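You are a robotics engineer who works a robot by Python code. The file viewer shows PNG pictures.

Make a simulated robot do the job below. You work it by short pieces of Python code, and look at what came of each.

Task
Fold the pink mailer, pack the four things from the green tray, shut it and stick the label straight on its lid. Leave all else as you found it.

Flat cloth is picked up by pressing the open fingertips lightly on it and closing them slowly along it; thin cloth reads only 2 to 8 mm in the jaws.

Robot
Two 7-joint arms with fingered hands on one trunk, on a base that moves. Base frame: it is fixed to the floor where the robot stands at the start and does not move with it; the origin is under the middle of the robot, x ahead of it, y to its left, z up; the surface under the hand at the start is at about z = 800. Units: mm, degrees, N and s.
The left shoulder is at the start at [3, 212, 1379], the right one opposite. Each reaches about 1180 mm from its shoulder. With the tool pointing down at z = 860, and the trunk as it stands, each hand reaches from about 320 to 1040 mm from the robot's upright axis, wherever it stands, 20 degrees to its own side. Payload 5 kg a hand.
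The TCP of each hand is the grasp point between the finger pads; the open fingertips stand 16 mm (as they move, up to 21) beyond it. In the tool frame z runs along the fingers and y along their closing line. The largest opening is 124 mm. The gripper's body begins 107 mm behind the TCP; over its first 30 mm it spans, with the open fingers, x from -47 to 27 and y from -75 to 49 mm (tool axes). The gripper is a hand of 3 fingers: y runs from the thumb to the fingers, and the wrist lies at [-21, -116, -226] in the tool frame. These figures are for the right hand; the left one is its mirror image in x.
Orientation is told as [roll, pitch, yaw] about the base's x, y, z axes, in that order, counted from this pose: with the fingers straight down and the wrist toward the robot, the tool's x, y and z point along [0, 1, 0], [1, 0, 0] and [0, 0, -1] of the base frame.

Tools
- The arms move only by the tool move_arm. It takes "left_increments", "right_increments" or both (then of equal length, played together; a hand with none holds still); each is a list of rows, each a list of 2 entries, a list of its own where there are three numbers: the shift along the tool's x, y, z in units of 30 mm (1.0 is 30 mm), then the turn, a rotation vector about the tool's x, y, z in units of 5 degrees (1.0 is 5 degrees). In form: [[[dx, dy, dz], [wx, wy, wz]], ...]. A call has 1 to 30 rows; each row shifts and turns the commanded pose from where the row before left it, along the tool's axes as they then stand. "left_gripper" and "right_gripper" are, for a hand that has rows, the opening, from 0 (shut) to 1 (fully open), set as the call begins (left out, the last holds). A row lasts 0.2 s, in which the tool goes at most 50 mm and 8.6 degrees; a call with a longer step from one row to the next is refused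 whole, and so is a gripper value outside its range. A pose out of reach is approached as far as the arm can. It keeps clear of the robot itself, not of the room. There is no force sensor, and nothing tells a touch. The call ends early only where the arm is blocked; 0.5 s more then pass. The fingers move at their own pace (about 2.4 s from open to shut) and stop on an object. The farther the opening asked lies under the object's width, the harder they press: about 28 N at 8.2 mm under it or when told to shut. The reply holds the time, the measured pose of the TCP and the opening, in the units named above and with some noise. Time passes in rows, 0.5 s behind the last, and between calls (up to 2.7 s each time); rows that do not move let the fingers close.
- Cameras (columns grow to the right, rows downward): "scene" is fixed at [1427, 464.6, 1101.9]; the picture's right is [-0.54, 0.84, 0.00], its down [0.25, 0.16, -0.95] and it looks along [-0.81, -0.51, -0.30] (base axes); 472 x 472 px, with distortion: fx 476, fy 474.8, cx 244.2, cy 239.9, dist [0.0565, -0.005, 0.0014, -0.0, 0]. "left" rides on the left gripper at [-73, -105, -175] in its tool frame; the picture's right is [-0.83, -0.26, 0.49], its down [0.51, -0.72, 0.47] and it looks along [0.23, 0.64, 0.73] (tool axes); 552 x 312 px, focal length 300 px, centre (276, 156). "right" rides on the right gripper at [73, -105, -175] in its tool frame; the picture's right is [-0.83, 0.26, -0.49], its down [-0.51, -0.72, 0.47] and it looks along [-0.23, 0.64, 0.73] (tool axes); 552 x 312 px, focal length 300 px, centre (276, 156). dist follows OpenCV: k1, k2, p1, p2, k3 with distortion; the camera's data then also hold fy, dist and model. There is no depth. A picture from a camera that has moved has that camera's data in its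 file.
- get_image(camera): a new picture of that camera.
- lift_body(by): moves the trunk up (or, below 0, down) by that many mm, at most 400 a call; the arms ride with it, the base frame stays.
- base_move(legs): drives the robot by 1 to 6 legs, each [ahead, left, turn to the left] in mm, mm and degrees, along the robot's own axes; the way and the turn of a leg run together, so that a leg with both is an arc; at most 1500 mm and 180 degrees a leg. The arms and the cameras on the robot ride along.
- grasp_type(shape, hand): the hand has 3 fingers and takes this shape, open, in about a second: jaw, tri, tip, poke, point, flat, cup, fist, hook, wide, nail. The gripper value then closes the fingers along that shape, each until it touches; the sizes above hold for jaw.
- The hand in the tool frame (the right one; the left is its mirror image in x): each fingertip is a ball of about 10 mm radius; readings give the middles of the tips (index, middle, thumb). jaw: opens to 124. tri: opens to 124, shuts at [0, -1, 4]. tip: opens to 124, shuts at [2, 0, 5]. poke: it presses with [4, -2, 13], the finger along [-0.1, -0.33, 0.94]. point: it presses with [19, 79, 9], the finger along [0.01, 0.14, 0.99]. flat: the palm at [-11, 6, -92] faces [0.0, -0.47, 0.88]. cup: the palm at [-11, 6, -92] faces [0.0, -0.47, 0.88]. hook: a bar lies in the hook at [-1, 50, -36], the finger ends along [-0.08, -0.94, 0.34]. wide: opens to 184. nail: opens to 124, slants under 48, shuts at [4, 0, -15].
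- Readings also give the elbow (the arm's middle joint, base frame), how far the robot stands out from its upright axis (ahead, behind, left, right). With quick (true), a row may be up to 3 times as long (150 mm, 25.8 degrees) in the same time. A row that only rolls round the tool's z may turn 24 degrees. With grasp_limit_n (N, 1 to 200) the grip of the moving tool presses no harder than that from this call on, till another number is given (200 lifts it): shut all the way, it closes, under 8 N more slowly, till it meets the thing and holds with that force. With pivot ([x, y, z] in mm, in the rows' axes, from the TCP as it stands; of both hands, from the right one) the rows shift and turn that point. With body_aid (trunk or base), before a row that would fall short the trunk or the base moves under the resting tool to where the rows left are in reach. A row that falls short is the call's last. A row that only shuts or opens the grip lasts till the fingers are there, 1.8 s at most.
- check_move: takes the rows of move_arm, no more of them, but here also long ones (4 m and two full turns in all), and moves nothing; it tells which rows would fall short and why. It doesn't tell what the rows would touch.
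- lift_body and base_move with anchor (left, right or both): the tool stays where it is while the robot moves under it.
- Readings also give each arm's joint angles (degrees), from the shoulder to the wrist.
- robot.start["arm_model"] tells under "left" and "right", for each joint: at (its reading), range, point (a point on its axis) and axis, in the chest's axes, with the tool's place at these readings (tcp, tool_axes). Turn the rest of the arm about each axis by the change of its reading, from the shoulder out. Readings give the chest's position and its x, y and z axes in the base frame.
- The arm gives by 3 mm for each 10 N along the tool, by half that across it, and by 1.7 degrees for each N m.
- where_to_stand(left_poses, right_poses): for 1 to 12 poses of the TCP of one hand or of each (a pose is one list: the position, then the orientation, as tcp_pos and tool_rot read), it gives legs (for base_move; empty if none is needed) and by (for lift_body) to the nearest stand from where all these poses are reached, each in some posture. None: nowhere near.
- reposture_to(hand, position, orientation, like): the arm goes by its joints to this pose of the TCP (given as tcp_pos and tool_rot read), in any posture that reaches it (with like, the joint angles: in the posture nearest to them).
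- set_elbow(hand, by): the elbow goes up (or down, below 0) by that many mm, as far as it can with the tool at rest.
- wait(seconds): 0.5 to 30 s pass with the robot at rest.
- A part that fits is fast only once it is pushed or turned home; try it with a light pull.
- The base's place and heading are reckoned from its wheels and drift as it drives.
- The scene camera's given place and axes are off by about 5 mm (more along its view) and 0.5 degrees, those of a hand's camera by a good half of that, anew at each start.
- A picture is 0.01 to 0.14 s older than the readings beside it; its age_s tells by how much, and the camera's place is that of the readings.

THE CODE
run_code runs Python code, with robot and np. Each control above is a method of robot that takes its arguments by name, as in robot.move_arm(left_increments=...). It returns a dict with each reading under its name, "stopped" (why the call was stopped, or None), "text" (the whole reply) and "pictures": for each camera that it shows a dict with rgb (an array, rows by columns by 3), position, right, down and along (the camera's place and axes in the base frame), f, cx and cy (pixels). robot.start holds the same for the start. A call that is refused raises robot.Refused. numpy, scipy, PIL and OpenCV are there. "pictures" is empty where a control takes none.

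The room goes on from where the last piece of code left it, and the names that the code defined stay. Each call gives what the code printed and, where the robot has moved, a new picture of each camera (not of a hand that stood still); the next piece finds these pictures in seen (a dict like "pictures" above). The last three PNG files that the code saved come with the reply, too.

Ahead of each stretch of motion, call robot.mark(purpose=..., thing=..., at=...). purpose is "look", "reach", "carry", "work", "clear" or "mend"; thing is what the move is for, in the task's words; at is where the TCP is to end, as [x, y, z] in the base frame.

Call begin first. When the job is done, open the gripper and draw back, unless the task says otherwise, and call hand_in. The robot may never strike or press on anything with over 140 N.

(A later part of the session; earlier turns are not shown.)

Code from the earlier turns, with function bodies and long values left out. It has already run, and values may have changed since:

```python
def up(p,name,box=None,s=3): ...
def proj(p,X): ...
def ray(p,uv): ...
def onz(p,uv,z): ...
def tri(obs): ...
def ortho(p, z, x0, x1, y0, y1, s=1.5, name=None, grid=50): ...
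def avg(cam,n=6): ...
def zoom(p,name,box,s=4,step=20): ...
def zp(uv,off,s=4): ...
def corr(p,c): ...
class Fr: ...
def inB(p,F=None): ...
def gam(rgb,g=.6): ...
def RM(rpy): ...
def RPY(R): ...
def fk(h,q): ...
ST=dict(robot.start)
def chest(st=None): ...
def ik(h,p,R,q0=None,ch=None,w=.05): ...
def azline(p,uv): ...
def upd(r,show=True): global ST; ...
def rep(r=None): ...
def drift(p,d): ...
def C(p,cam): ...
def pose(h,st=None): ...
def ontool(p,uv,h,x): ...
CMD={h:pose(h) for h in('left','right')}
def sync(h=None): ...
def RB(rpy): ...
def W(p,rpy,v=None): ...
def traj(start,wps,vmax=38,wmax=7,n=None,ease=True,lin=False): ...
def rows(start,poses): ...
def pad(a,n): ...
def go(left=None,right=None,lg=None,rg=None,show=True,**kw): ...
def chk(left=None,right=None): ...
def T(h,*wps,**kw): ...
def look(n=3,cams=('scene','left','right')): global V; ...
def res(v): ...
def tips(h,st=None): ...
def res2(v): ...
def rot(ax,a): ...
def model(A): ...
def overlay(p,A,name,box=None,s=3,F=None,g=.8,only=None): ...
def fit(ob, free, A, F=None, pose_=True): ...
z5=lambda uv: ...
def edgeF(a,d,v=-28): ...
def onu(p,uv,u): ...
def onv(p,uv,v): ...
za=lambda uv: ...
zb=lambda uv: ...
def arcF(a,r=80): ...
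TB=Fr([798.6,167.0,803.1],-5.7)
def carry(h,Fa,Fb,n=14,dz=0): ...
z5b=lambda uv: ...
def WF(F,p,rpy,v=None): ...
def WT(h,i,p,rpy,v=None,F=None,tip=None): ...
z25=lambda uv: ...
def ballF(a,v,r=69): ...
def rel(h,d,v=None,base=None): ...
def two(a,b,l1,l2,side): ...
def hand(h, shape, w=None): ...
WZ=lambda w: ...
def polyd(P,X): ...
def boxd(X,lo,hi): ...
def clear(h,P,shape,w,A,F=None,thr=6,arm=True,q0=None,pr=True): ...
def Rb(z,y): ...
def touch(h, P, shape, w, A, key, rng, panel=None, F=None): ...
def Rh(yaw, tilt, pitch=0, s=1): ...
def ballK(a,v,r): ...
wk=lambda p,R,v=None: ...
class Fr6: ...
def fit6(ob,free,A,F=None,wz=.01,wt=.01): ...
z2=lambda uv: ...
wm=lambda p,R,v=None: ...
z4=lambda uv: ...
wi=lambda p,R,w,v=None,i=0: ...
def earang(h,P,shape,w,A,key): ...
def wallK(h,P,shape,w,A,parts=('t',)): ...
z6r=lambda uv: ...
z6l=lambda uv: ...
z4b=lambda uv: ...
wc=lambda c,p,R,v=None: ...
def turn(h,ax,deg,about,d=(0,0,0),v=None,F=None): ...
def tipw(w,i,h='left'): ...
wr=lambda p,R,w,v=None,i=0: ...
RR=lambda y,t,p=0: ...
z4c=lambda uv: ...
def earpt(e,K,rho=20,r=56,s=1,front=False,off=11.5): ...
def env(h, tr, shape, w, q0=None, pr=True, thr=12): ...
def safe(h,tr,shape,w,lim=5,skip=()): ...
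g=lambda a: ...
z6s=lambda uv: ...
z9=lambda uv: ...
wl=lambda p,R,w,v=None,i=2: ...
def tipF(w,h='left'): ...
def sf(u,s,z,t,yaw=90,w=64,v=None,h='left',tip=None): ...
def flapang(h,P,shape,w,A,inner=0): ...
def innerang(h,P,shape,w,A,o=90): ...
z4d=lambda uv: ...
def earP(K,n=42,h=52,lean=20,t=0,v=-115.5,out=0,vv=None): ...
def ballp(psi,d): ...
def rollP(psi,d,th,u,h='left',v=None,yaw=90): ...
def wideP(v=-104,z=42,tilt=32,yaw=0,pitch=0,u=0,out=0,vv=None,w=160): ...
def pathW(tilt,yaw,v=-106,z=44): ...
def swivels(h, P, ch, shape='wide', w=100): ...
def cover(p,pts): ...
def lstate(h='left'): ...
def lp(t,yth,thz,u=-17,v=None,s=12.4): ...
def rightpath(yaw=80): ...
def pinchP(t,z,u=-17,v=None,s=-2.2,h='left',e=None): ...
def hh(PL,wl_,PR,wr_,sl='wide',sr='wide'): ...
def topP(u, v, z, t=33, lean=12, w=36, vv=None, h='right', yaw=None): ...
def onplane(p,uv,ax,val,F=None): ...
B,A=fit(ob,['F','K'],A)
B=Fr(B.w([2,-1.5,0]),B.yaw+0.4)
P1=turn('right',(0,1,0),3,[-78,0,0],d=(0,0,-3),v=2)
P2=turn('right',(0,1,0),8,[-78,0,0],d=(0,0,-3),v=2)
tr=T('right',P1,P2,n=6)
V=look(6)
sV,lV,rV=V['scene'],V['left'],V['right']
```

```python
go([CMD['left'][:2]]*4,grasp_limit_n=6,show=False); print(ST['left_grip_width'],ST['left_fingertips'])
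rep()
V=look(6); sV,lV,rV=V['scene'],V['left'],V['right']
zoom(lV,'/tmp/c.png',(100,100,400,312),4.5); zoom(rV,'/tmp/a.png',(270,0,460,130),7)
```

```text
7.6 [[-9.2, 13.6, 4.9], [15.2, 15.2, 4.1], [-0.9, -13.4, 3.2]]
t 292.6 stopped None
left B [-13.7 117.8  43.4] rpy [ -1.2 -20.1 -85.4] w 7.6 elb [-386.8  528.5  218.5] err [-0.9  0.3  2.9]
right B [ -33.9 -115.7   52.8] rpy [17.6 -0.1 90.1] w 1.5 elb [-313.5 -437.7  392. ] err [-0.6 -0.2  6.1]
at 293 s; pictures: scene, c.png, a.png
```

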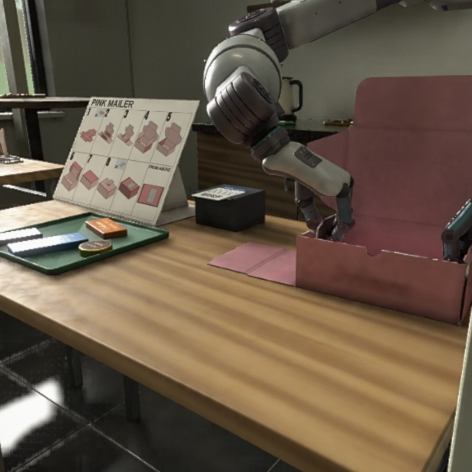

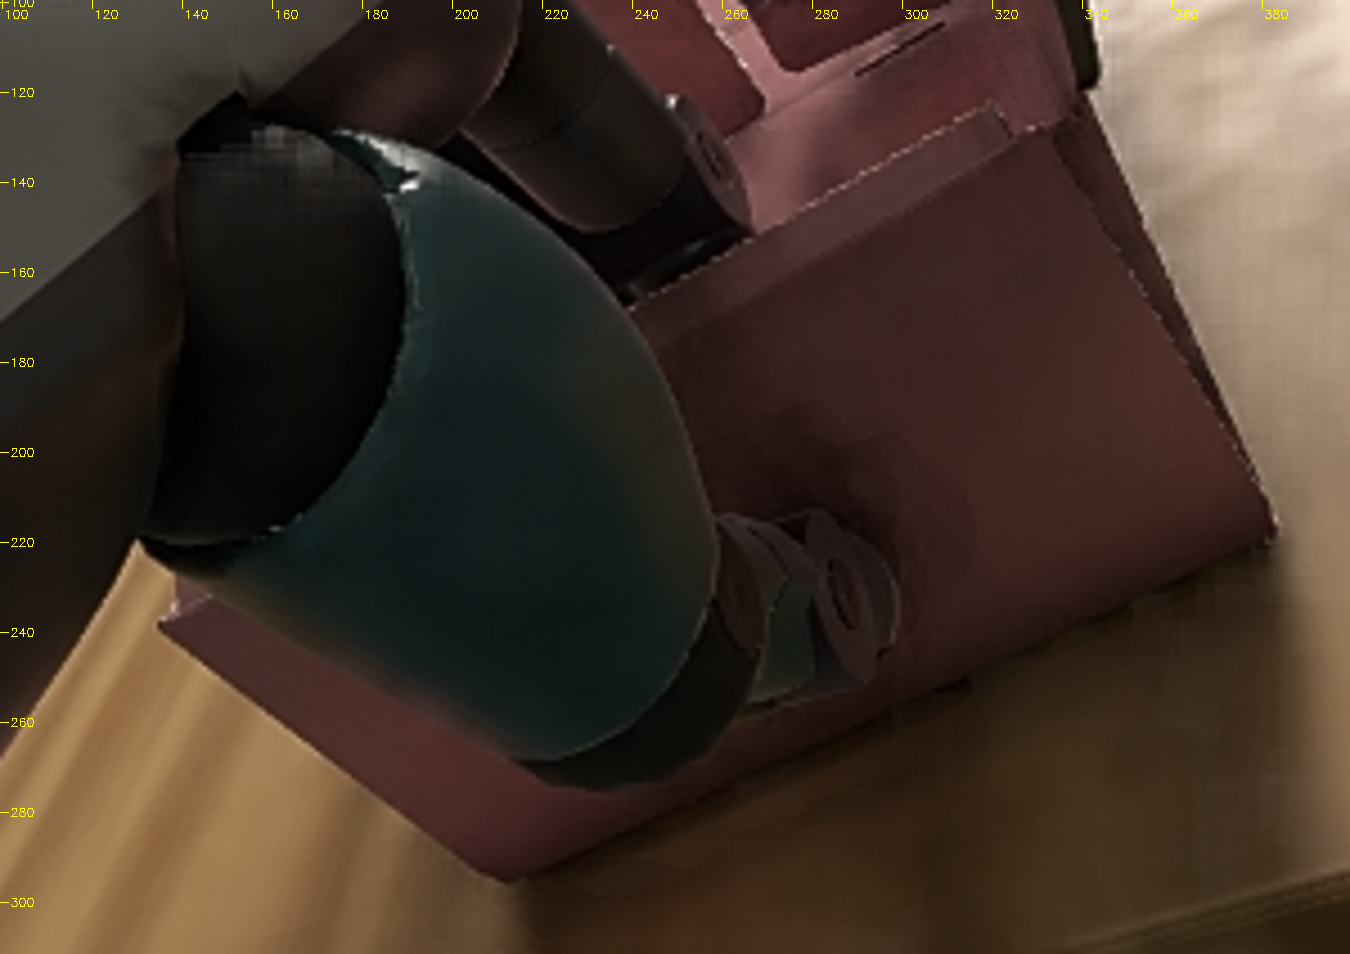

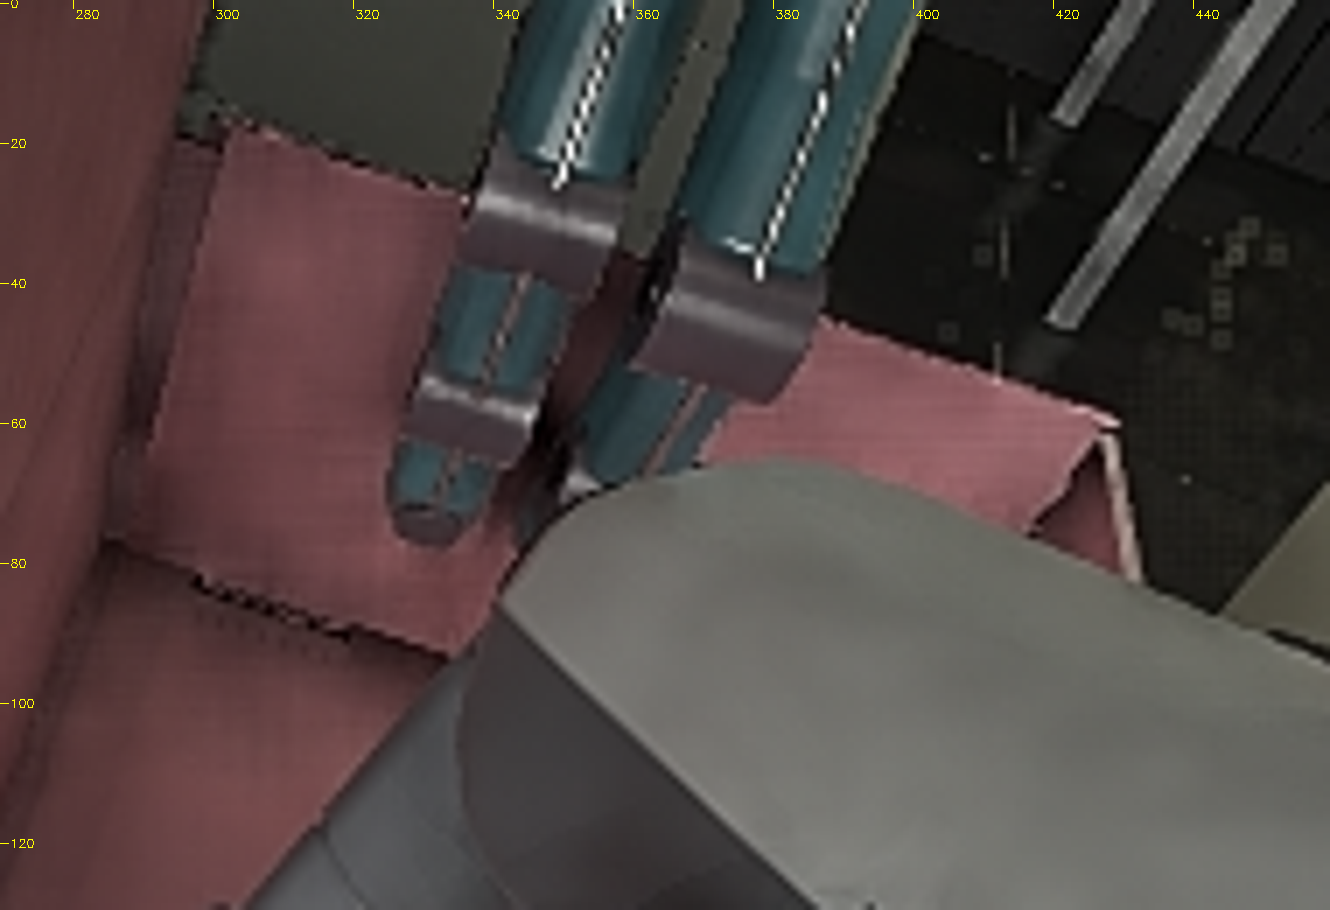

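```python
tr=T('right',rel('right',(5.5,0,0),v=1.5),n=5)
go(None,tr)
V=look(6); sV,lV,rV=V['scene'],V['left'],V['right']
zoom(lV,'/tmp/c.png',(100,100,400,312),4.5); zoom(rV,'/tmp/a.png',(270,0,460,130),7)
```

```text
t 293.9 stopped None
left B [-14.9 116.7  45.3] rpy [ -1.  -20.1 -85.5] w 9.0 elb [-384.5  530.7  223. ] err [-2.1 -0.8  4.8]
right B [ -28.9 -115.    49.4] rpy [18.  -0.2 90.1] w 1.5 elb [-311.9 -430.1  390.4] err [-1.1  0.5  2.7]
at 294 s; pictures: scene, right, c.png, a.png
```

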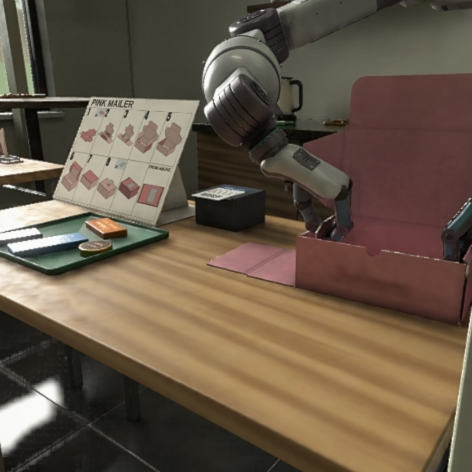

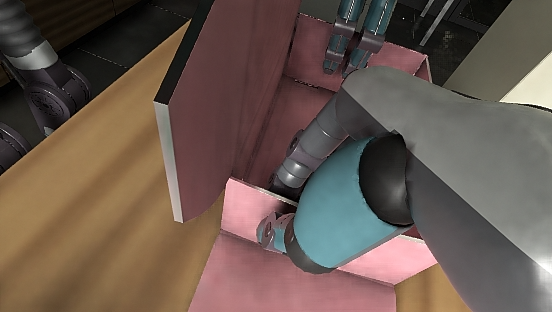

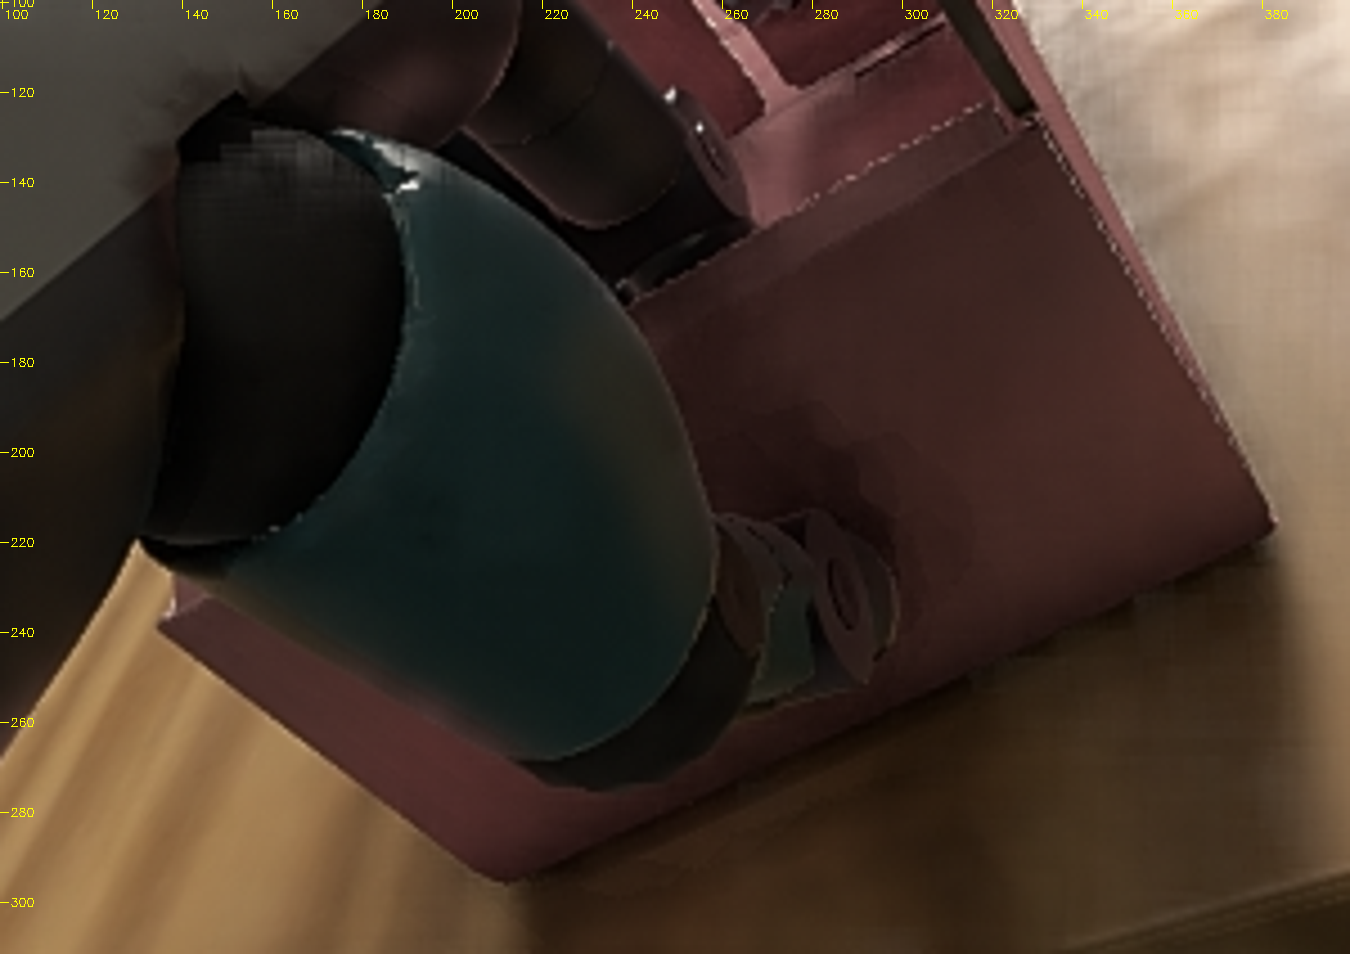

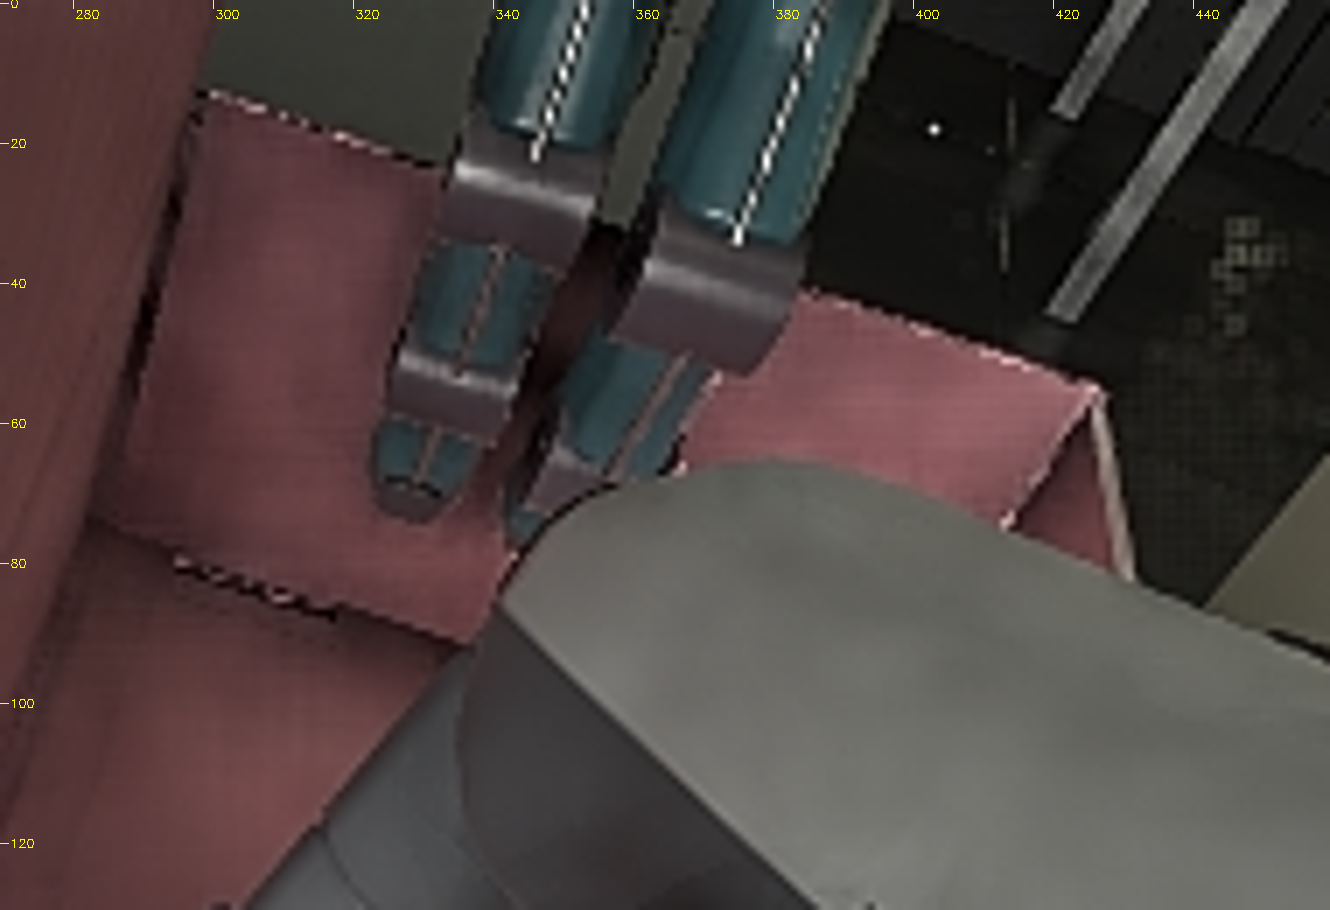

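```python
ob=[(lV,'base',(-78,117.5),(383,216)),(lV,'base',(78,117.5),(212,295)),(lV,'oL',(-77.5,201),(330,127)),(lV,'oL',(77.5,201),(135,238)),(rV,'base',(-77.5,-117.5),(219.5,230)),(rV,'base',(77.5,-117.5),(394,286)),(rV,'F',(159.5,114.5),(426.5,56))]
A.update(F=91.5,K=91.5,lid=1)
B,A=fit(ob,[],A); X=B.l(tips('left')); print(np.round(X,1))
p=B.l(CMD['right'][0]); R1=B.R.T@CMD['right'][1]
vr=(X[:2,1].mean()+X[2,1])/2-1.5; print(vr)
tr=T('right',W(p+[3,0,8],R1,6),W(p+[16,0,62],R1,22),W((40,-30,146),[19,-14,86],36),topP(53,vr-20,128,25,19,vv=24),topP(50,vr,112,25,19,vv=10))
for k,P in enumerate(tr[3:]): print(hh(CMD['left'],9,P,36)[0],end=' '); clear('right',P,'wide',36,A,thr=6,arm=False)
clear('right',tr[-1],'wide',36,A,thr=20); safe('right',tr,'wide',36)
```

```text
fit [735.  282.9 803.1] 0.61 {} res [ 1.4 -1.  -1.2 -0.  -0.3  0.6  0.2  0.3 -0.6 -0.7  1.1  0.2 -0.4  1.6]
[[-22.9 101.4  45.5]
 [  1.6 101.   46.4]
 [-15.6 127.6  37.7]]
112.92043772815276
123     
129     
118     
99     
79     
58     
37     
21     
13     
7     
4     
3     
F:m3 19 | eLF:m3 18 | oL:m3 14 | iL:m3 14    q [61, 30, -67, 66, 126, -67, -68] e 0.0 elbTB [-311, -229, 336]
right {} q [61, 31, -68, 66, 127, -67, -68]
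at 294 s; pictures: none, as the robot has not moved
```

```python
tr=T('right',W(p+[3,0,8],R1,6),W(p+[16,0,62],R1,22),W((45,-30,146),[19,-14,86],36),topP(59,vr-20,126,25,19,vv=24),topP(55,vr-0.5,110,25,19,vv=10))
print(min(hh(CMD['left'],9,P,36)[0] for P in tr))
robot.mark(purpose='reach',thing="pink mailer: the top of its left wall",at=tr[-1][0].tolist())
go([CMD['left'][:2]]*3,[CMD['right'][:2]]*3,rg=36/184,grasp_limit_n=9,show=False); print(ST['right_grip_width'],ST['left_grip_width'])
go(None,tr,grasp_limit_n=200)
V=look(6); sV,lV,rV=V['scene'],V['left'],V['right']
print(np.round(B.l(tips('left')),1),np.round(B.l(tips('right')),1))
zoom(sV,'/tmp/a.png',(420,215,472,300),12); zoom(rV,'/tmp/b.png',(100,150,340,312),6); zoom(lV,'/tmp/c.png',(240,100,400,260),6)
```

```text
8
35.7 8.9
t 299.3 stopped None
left B [-14.4 115.6  44.5] rpy [ -1.3 -20.  -87.5] w 9.4 elb [-366.3  541.5  224.2] err [-2.3 -1.4  4. ]
right B [ 49.7  85.6 102.1] rpy [ 20.7 -23.3  81.6] w 35.7 elb [-267.2 -306.1  337.2] err [ 0.7 -0.3 -1.2]
[[-21.3 101.6  43.8]
 [  1.1 100.4  46.1]
 [-16.  125.9  37.6]] [[ 43.4 113.  111.3]
 [ 66.7 112.7 104.8]
 [ 43.9  61.1  87.3]]
at 299 s; pictures: scene, right, a.png, b.png, c.png
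```

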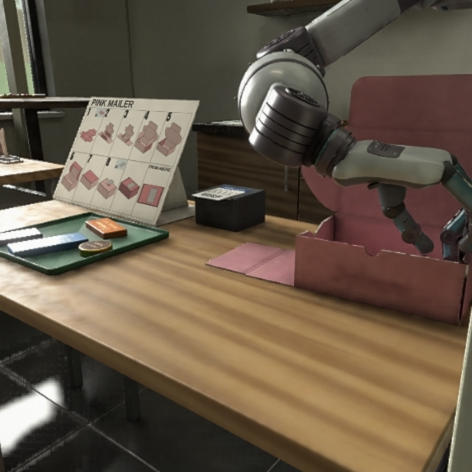

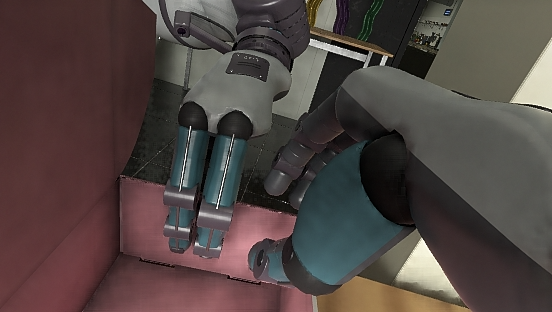

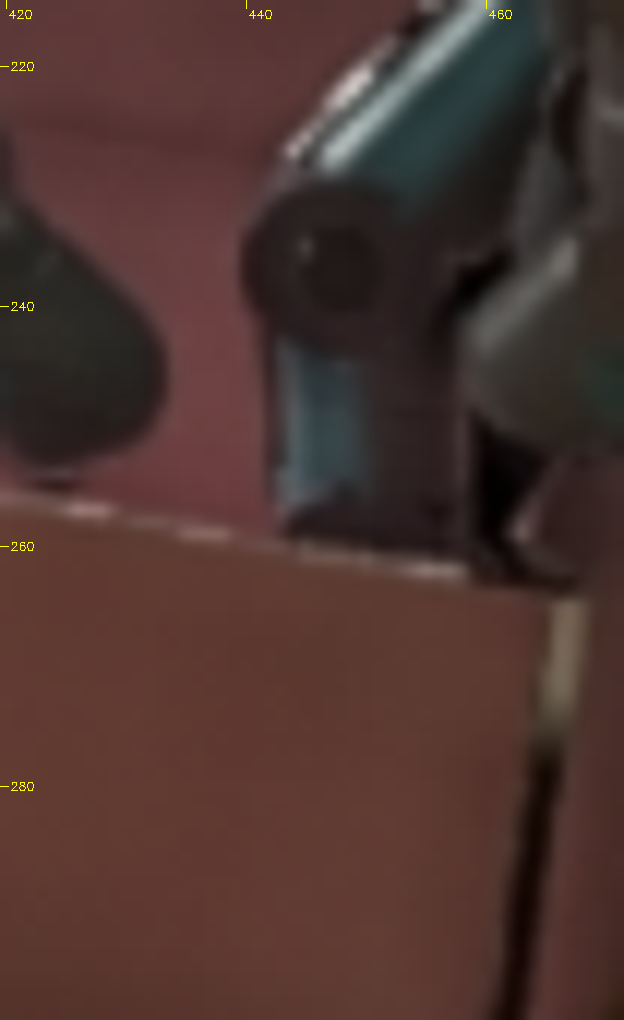

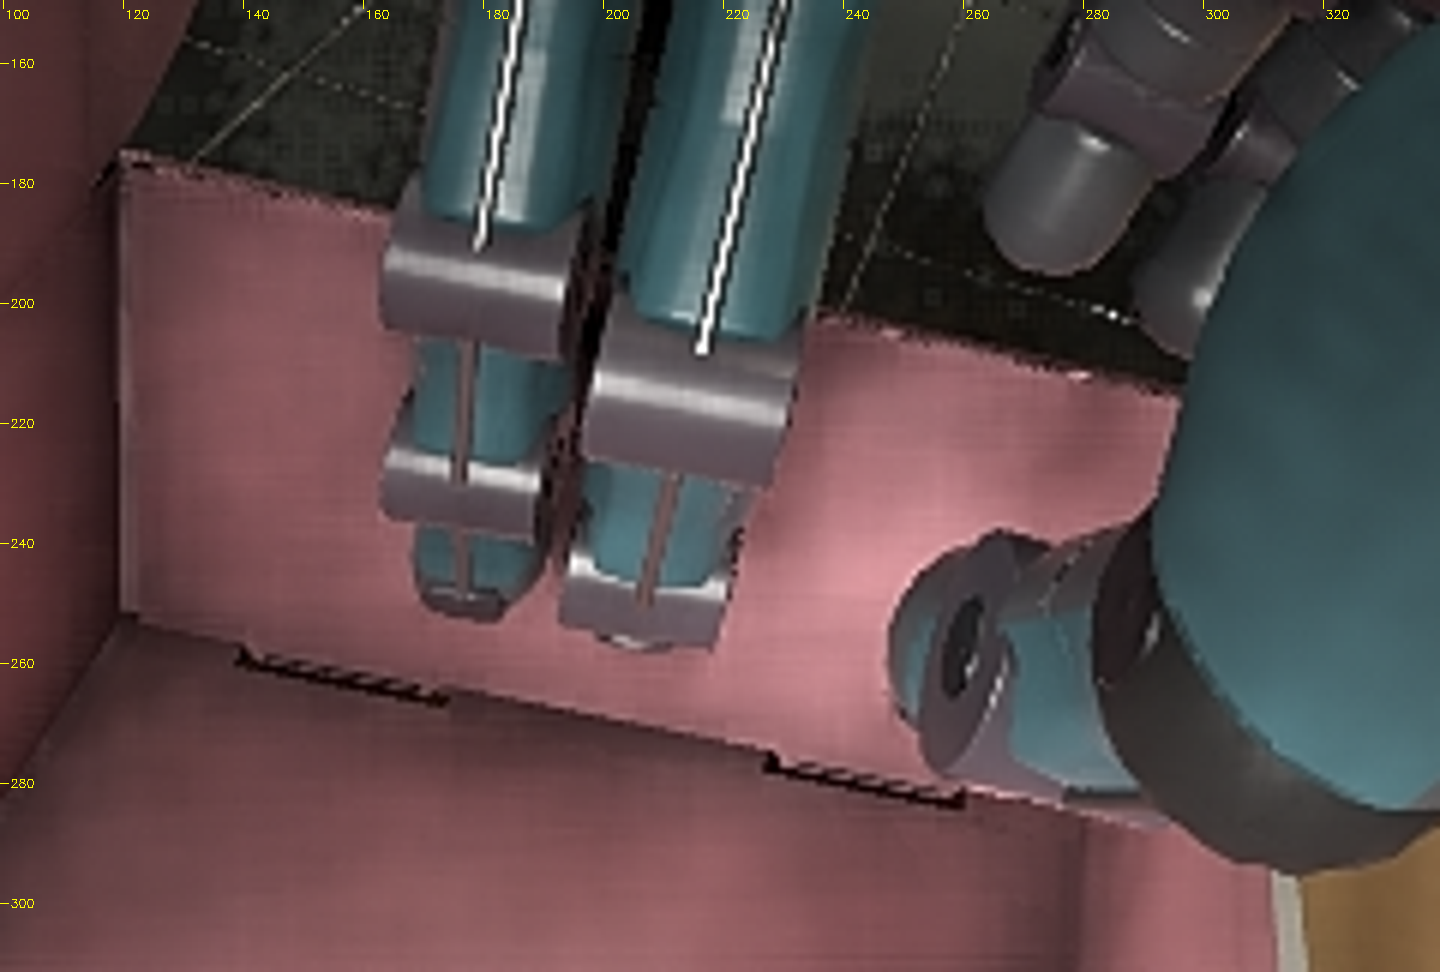

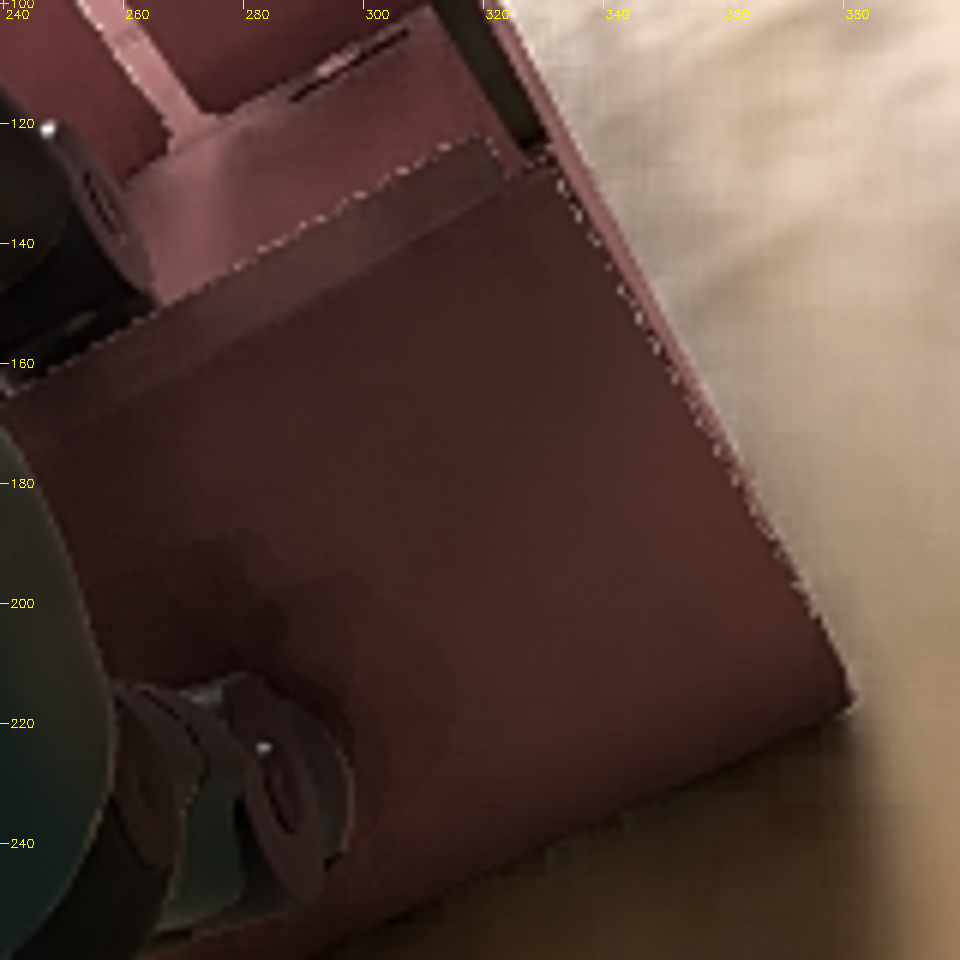

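```python
tr=T('right',rel('right',(-1,-1.5,-6),v=5),rel('right',(-1.5,-2.5,-17),v=4),rel('right',(-2,-5,-28),v=3))
robot.mark(purpose='work',thing="pink mailer: press the left wall's top down till its tabs click",at=tr[-1][0].tolist())
r=go(None,tr)
V=look(6); sV,lV,rV=V['scene'],V['left'],V['right']
print(np.round(B.l(tips('left')),1),np.round(B.l(tips('right')),1),[k for k in r if k not in ST])
zoom(sV,'/tmp/a.png',(420,215,472,300),12); zoom(rV,'/tmp/b.png',(100,150,340,312),6); zoom(lV,'/tmp/c.png',(240,100,400,260),6)
```

```text
t 301.5 stopped None
left B [-13.7 117.7  43.1] rpy [ -1.2 -19.9 -87.6] w 9.1 elb [-367.4  542.5  221.3] err [-1.6  0.7  2.6]
right B [47.4 77.9 78.1] rpy [ 20.5 -24.   81.2] w 35.1 elb [-272.2 -302.9  323.6] err [ 0.4 -3.   2.8]
[[-20.6 103.7  42.4]
 [  2.7 104.   44. ]
 [-15.2 129.6  36. ]] [[ 41.3 105.3  87.6]
 [ 64.  104.   79.1]
 [ 41.5  53.6  63. ]] []
at 302 s; pictures: scene, right, a.png, b.png, c.png
```

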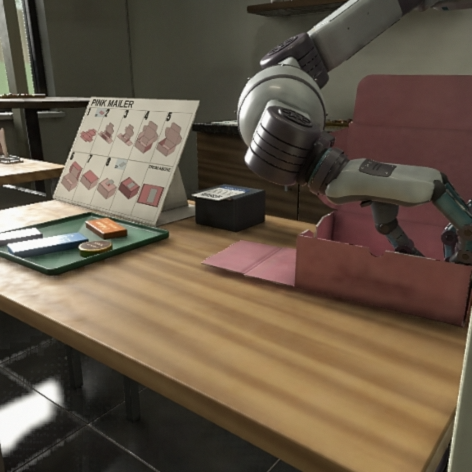

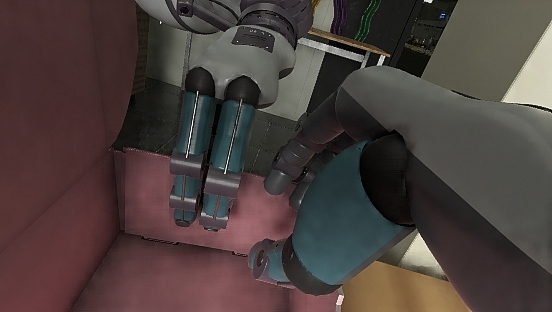

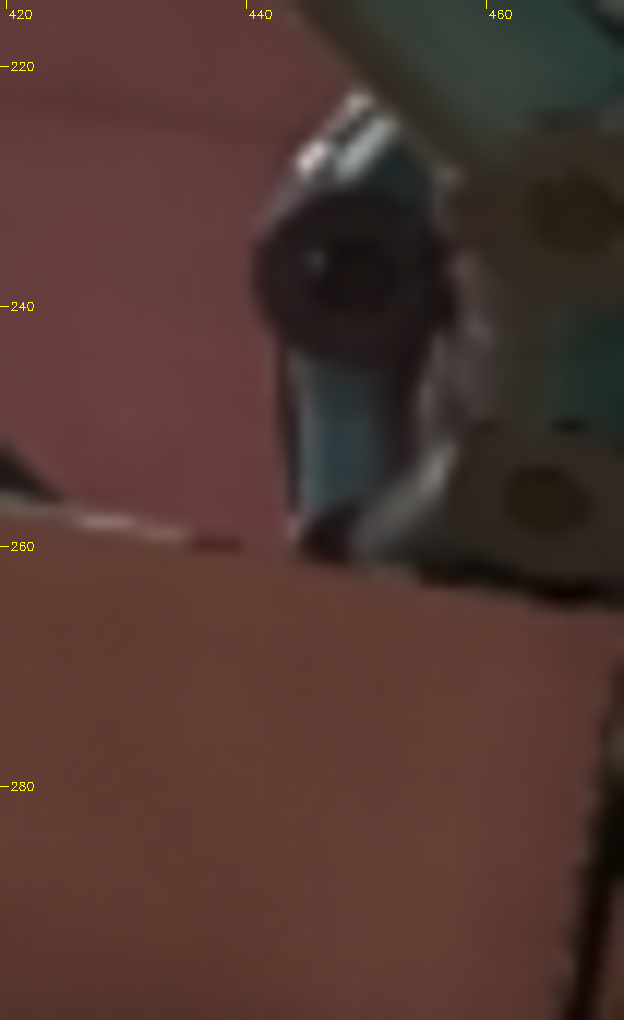

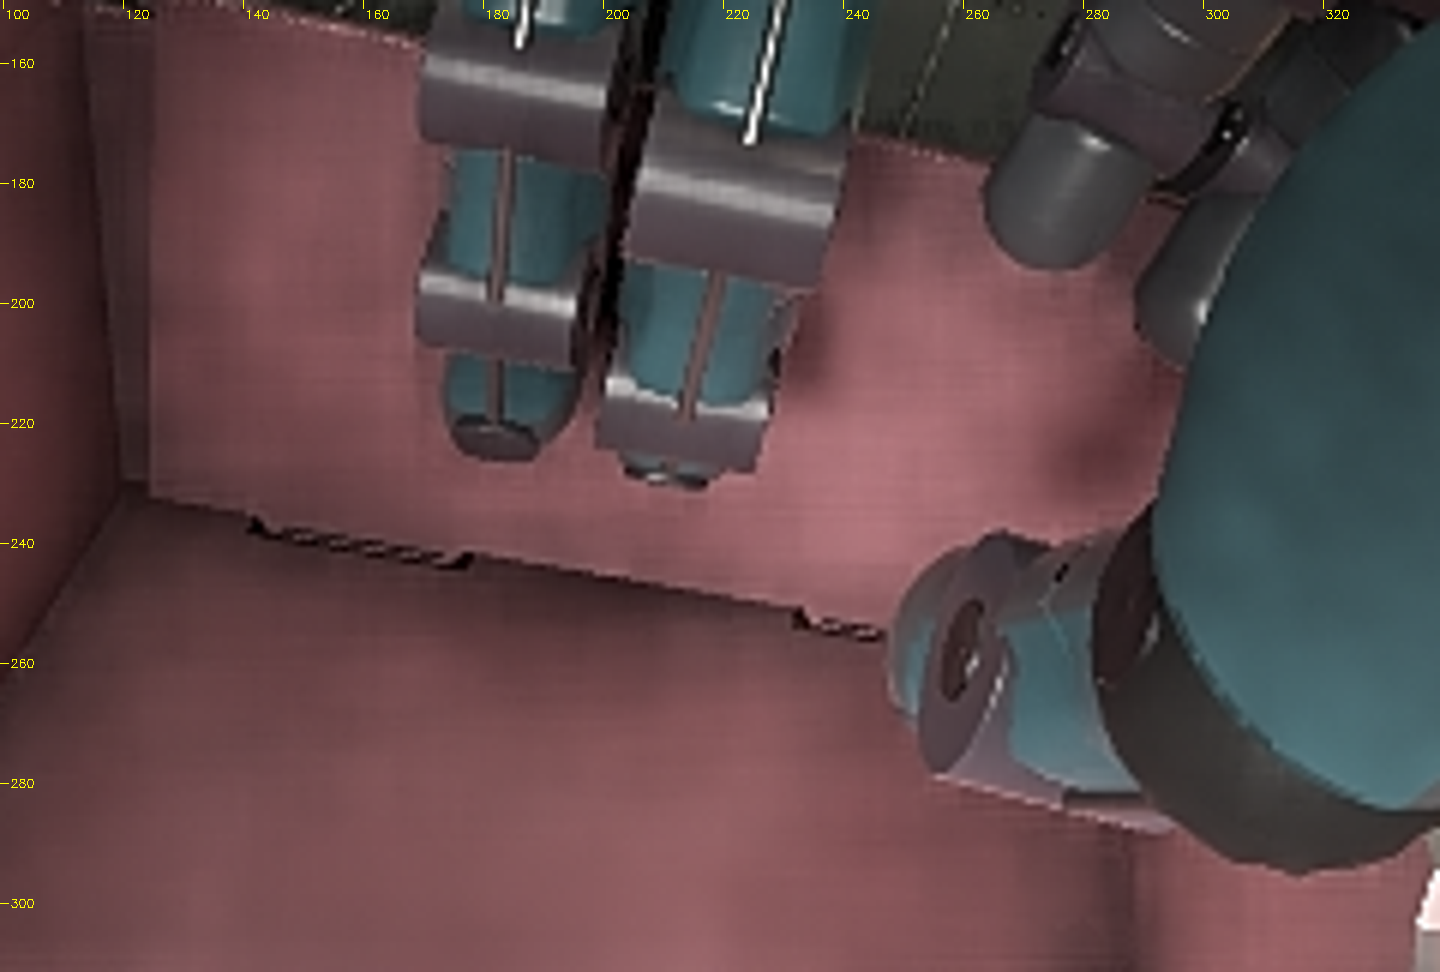

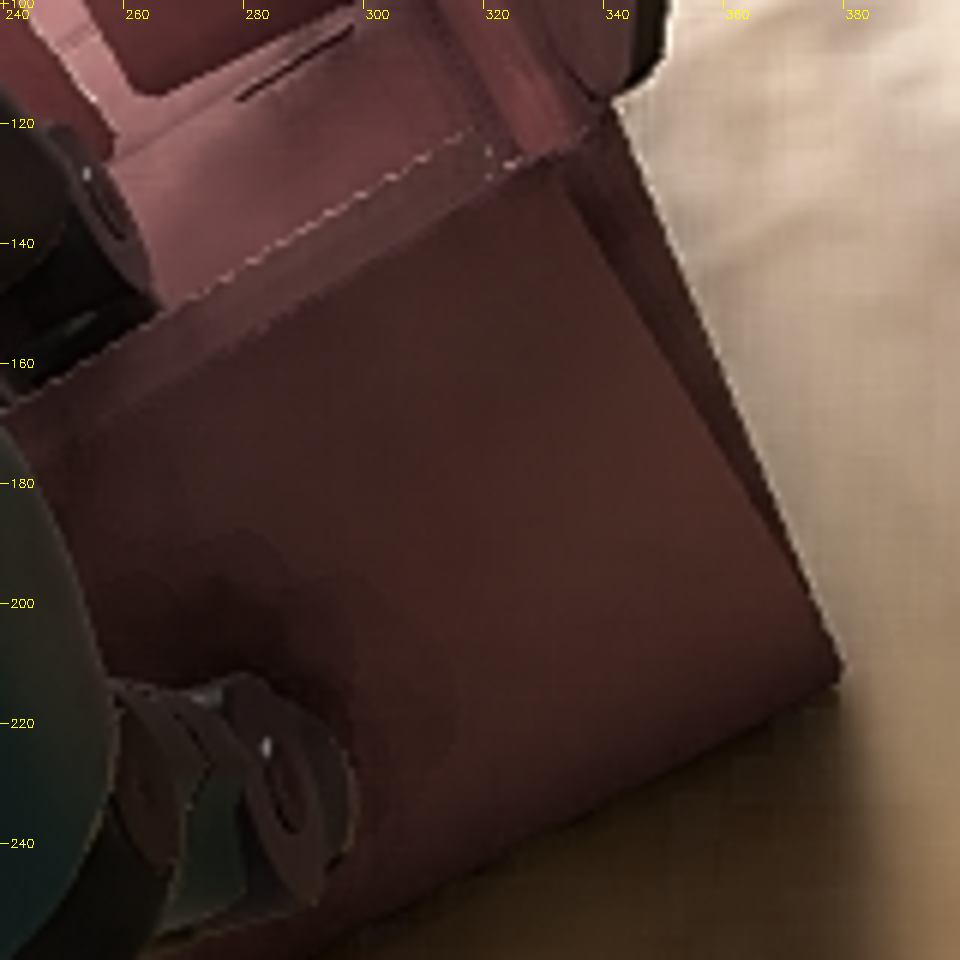

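```python
tr=T('right',rel('right',(0,-2,10),v=6),rel('right',(1,3,31),v=10))
robot.mark(purpose='work',thing="pink mailer: check that the left wall's tabs hold",at=tr[-1][0].tolist())
go(None,tr,show=False)
V1=look(4); zoom(V1['right'],'/tmp/c.png',(100,150,340,312),6)
go([CMD['left'][:2]]*2,lg=20/184)
V=look(6); sV,lV,rV=V['scene'],V['left'],V['right']
print(np.round(B.l(tips('left')),1),np.round(B.l(tips('right')),1))
zoom(sV,'/tmp/a.png',(420,215,472,300),12); zoom(rV,'/tmp/b.png',(100,150,340,312),6)
```

```text
t 304.7 stopped None
left B [-15.3 117.2  42.6] rpy [ -1.2 -20.1 -87.6] w 22.3 elb [-368.5  541.7  219.3] err [-3.2  0.3  2.1]
right B [ 49.   82.  104.8] rpy [ 20.9 -23.5  81.4] w 36.4 elb [-270.3 -306.3  337.7] err [ 1.  -1.9 -1.5]
[[-22.9  97.7  45.8]
 [  0.9  96.5  45.6]
 [-16.4 132.4  35.1]] [[ 42.8 109.4 114.1]
 [ 66.3 109.4 106.3]
 [ 43.2  57.6  89.9]]
at 305 s; pictures: scene, right, left, c.png, a.png, b.png
```

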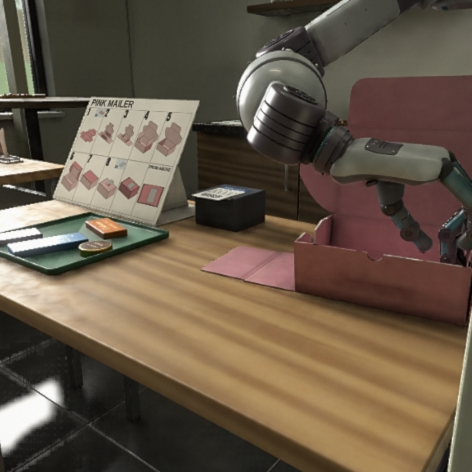

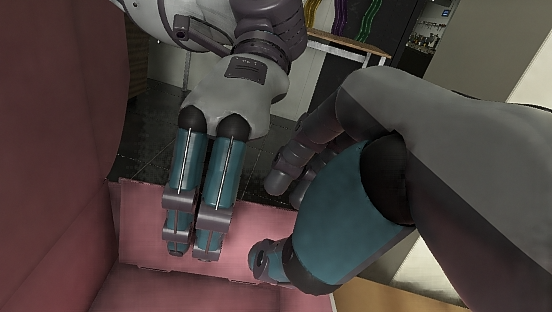

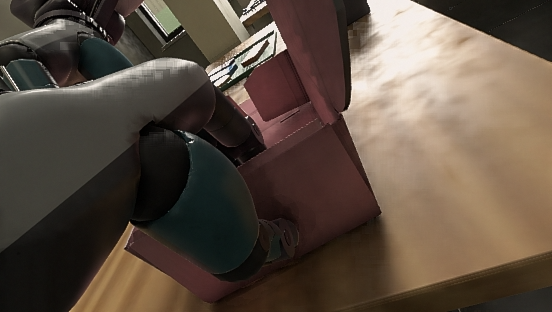

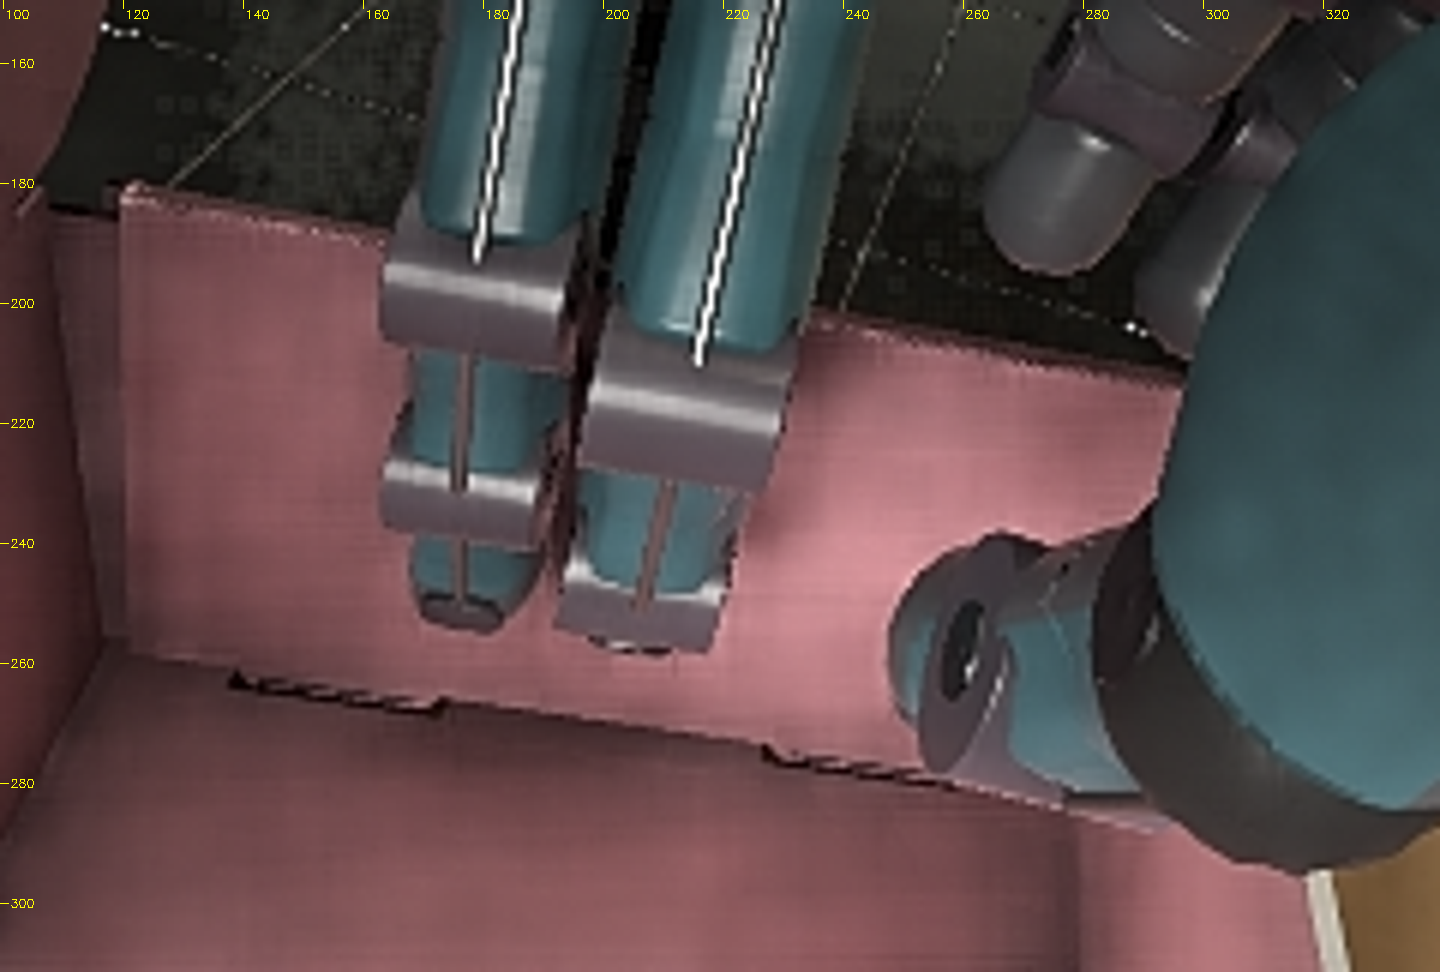

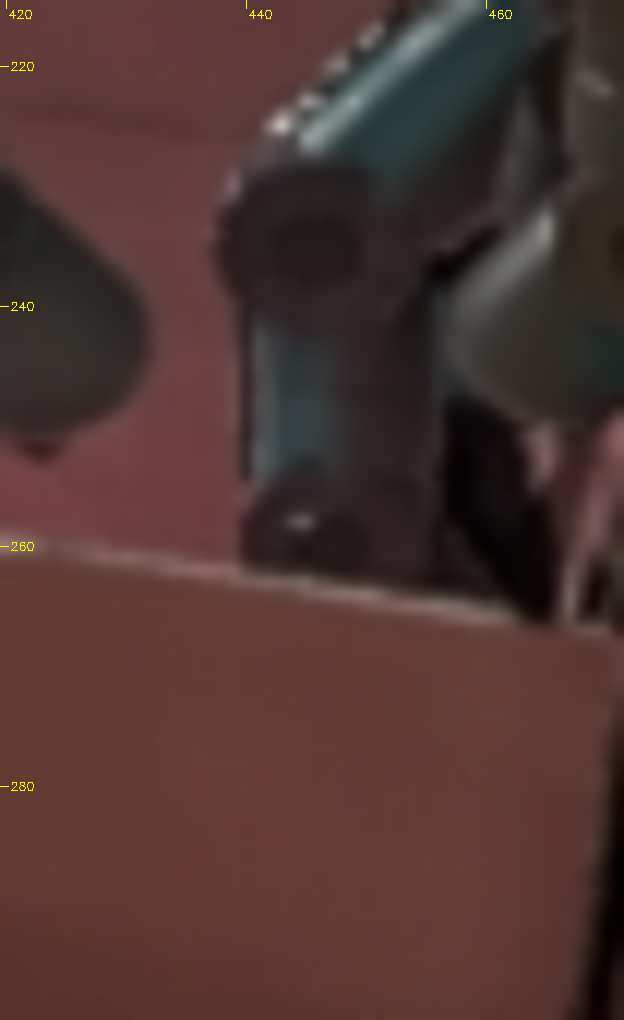

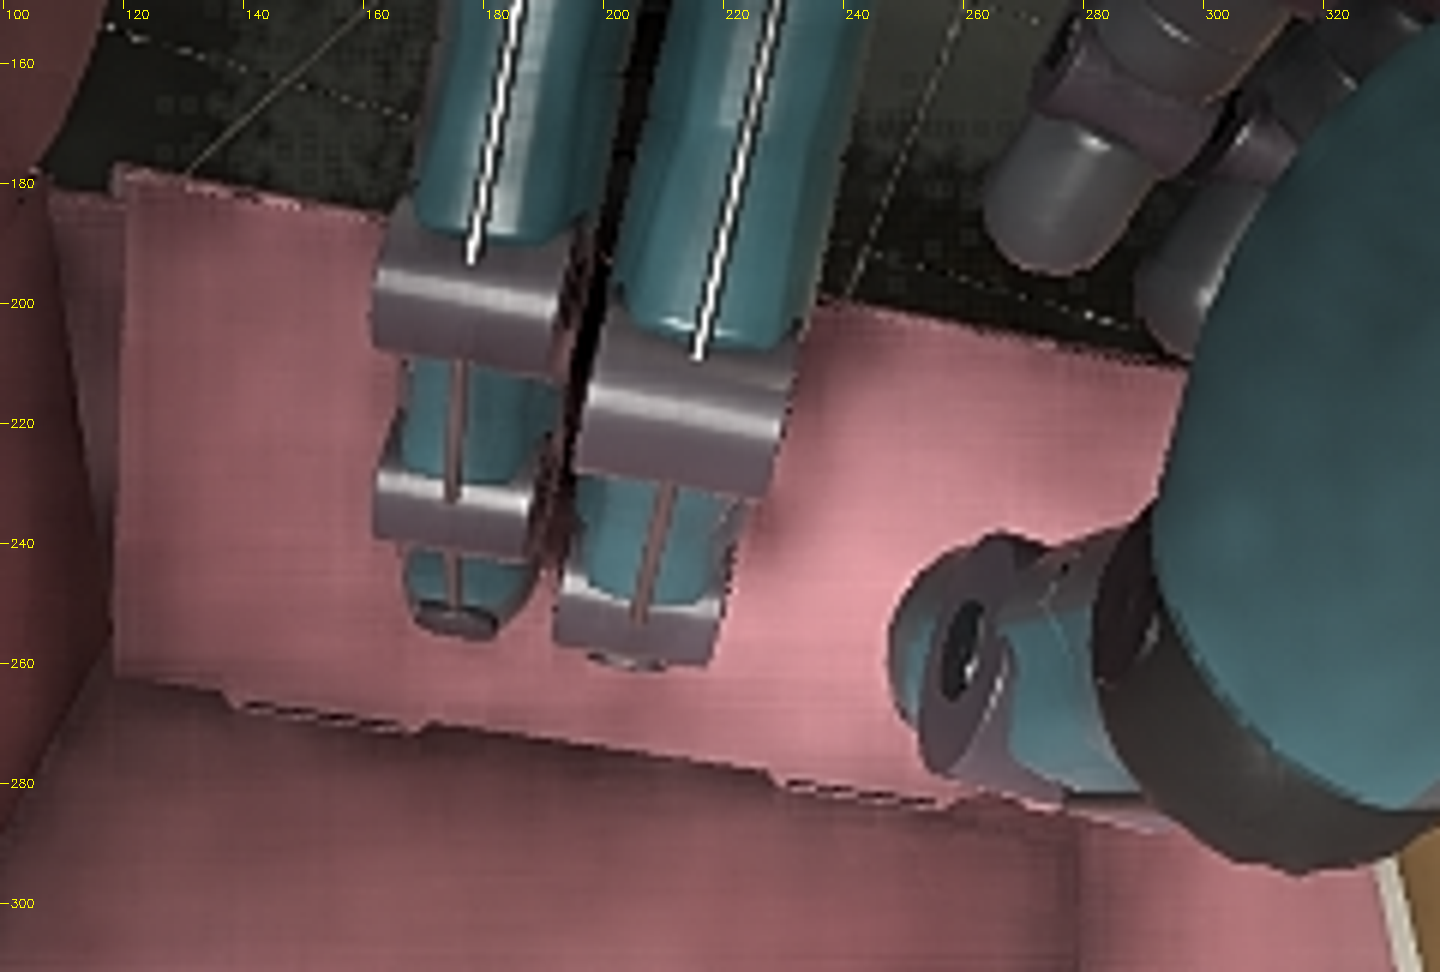

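```python
r1,l1=V1['right'],V1['left']
zoom(l1,'/tmp/a.png',(280,95,360,165),14); zoom(r1,'/tmp/b.png',(95,170,185,275),10)
ob=[(lV,'base',(-78,117.5),(381,212)),(lV,'base',(78,117.5),(207,302)),(lV,'oL',(-77.5,201),(329,126)),(lV,'K',(-161,114.5),(341,113)),(lV,'F',(159.5,114.5),(124,248)),(sV,'base',(70.5,-287.5),(202,269.5)),(sV,'F',(78,-116),(295,291)),(sV,'F',(159.5,-114.5),(294.5,241)),(sV,'F',(148,0),(375,261))]
A.update(F=86,K=84,iL=168)
B,A=fit(ob,['F','K','oL'],A); print(np.round(B.l(tips('left')),1),TB.l(B.c))
overlay(sV,A,'/tmp/c.png',(190,150,472,335),5)
```

```text
fit [743.4 285.  803.1] 4.57 {'F': 84.9, 'K': 83.4, 'oL': 88.9} res [ 0.8 -0.1  2.   1.5 -0.6  0.4  1.1  2.3  2.4  2.2 -1.8 -0.6 -2.5 -0.9 -1.2 -0.3 -2.6  0.1]
[[-24.6  97.6  45.8]
 [ -1.   94.8  45.6]
 [-15.7 131.8  35.1]] [-66.6 111.9   0. ]
at 305 s; pictures: a.png, b.png, c.png
```

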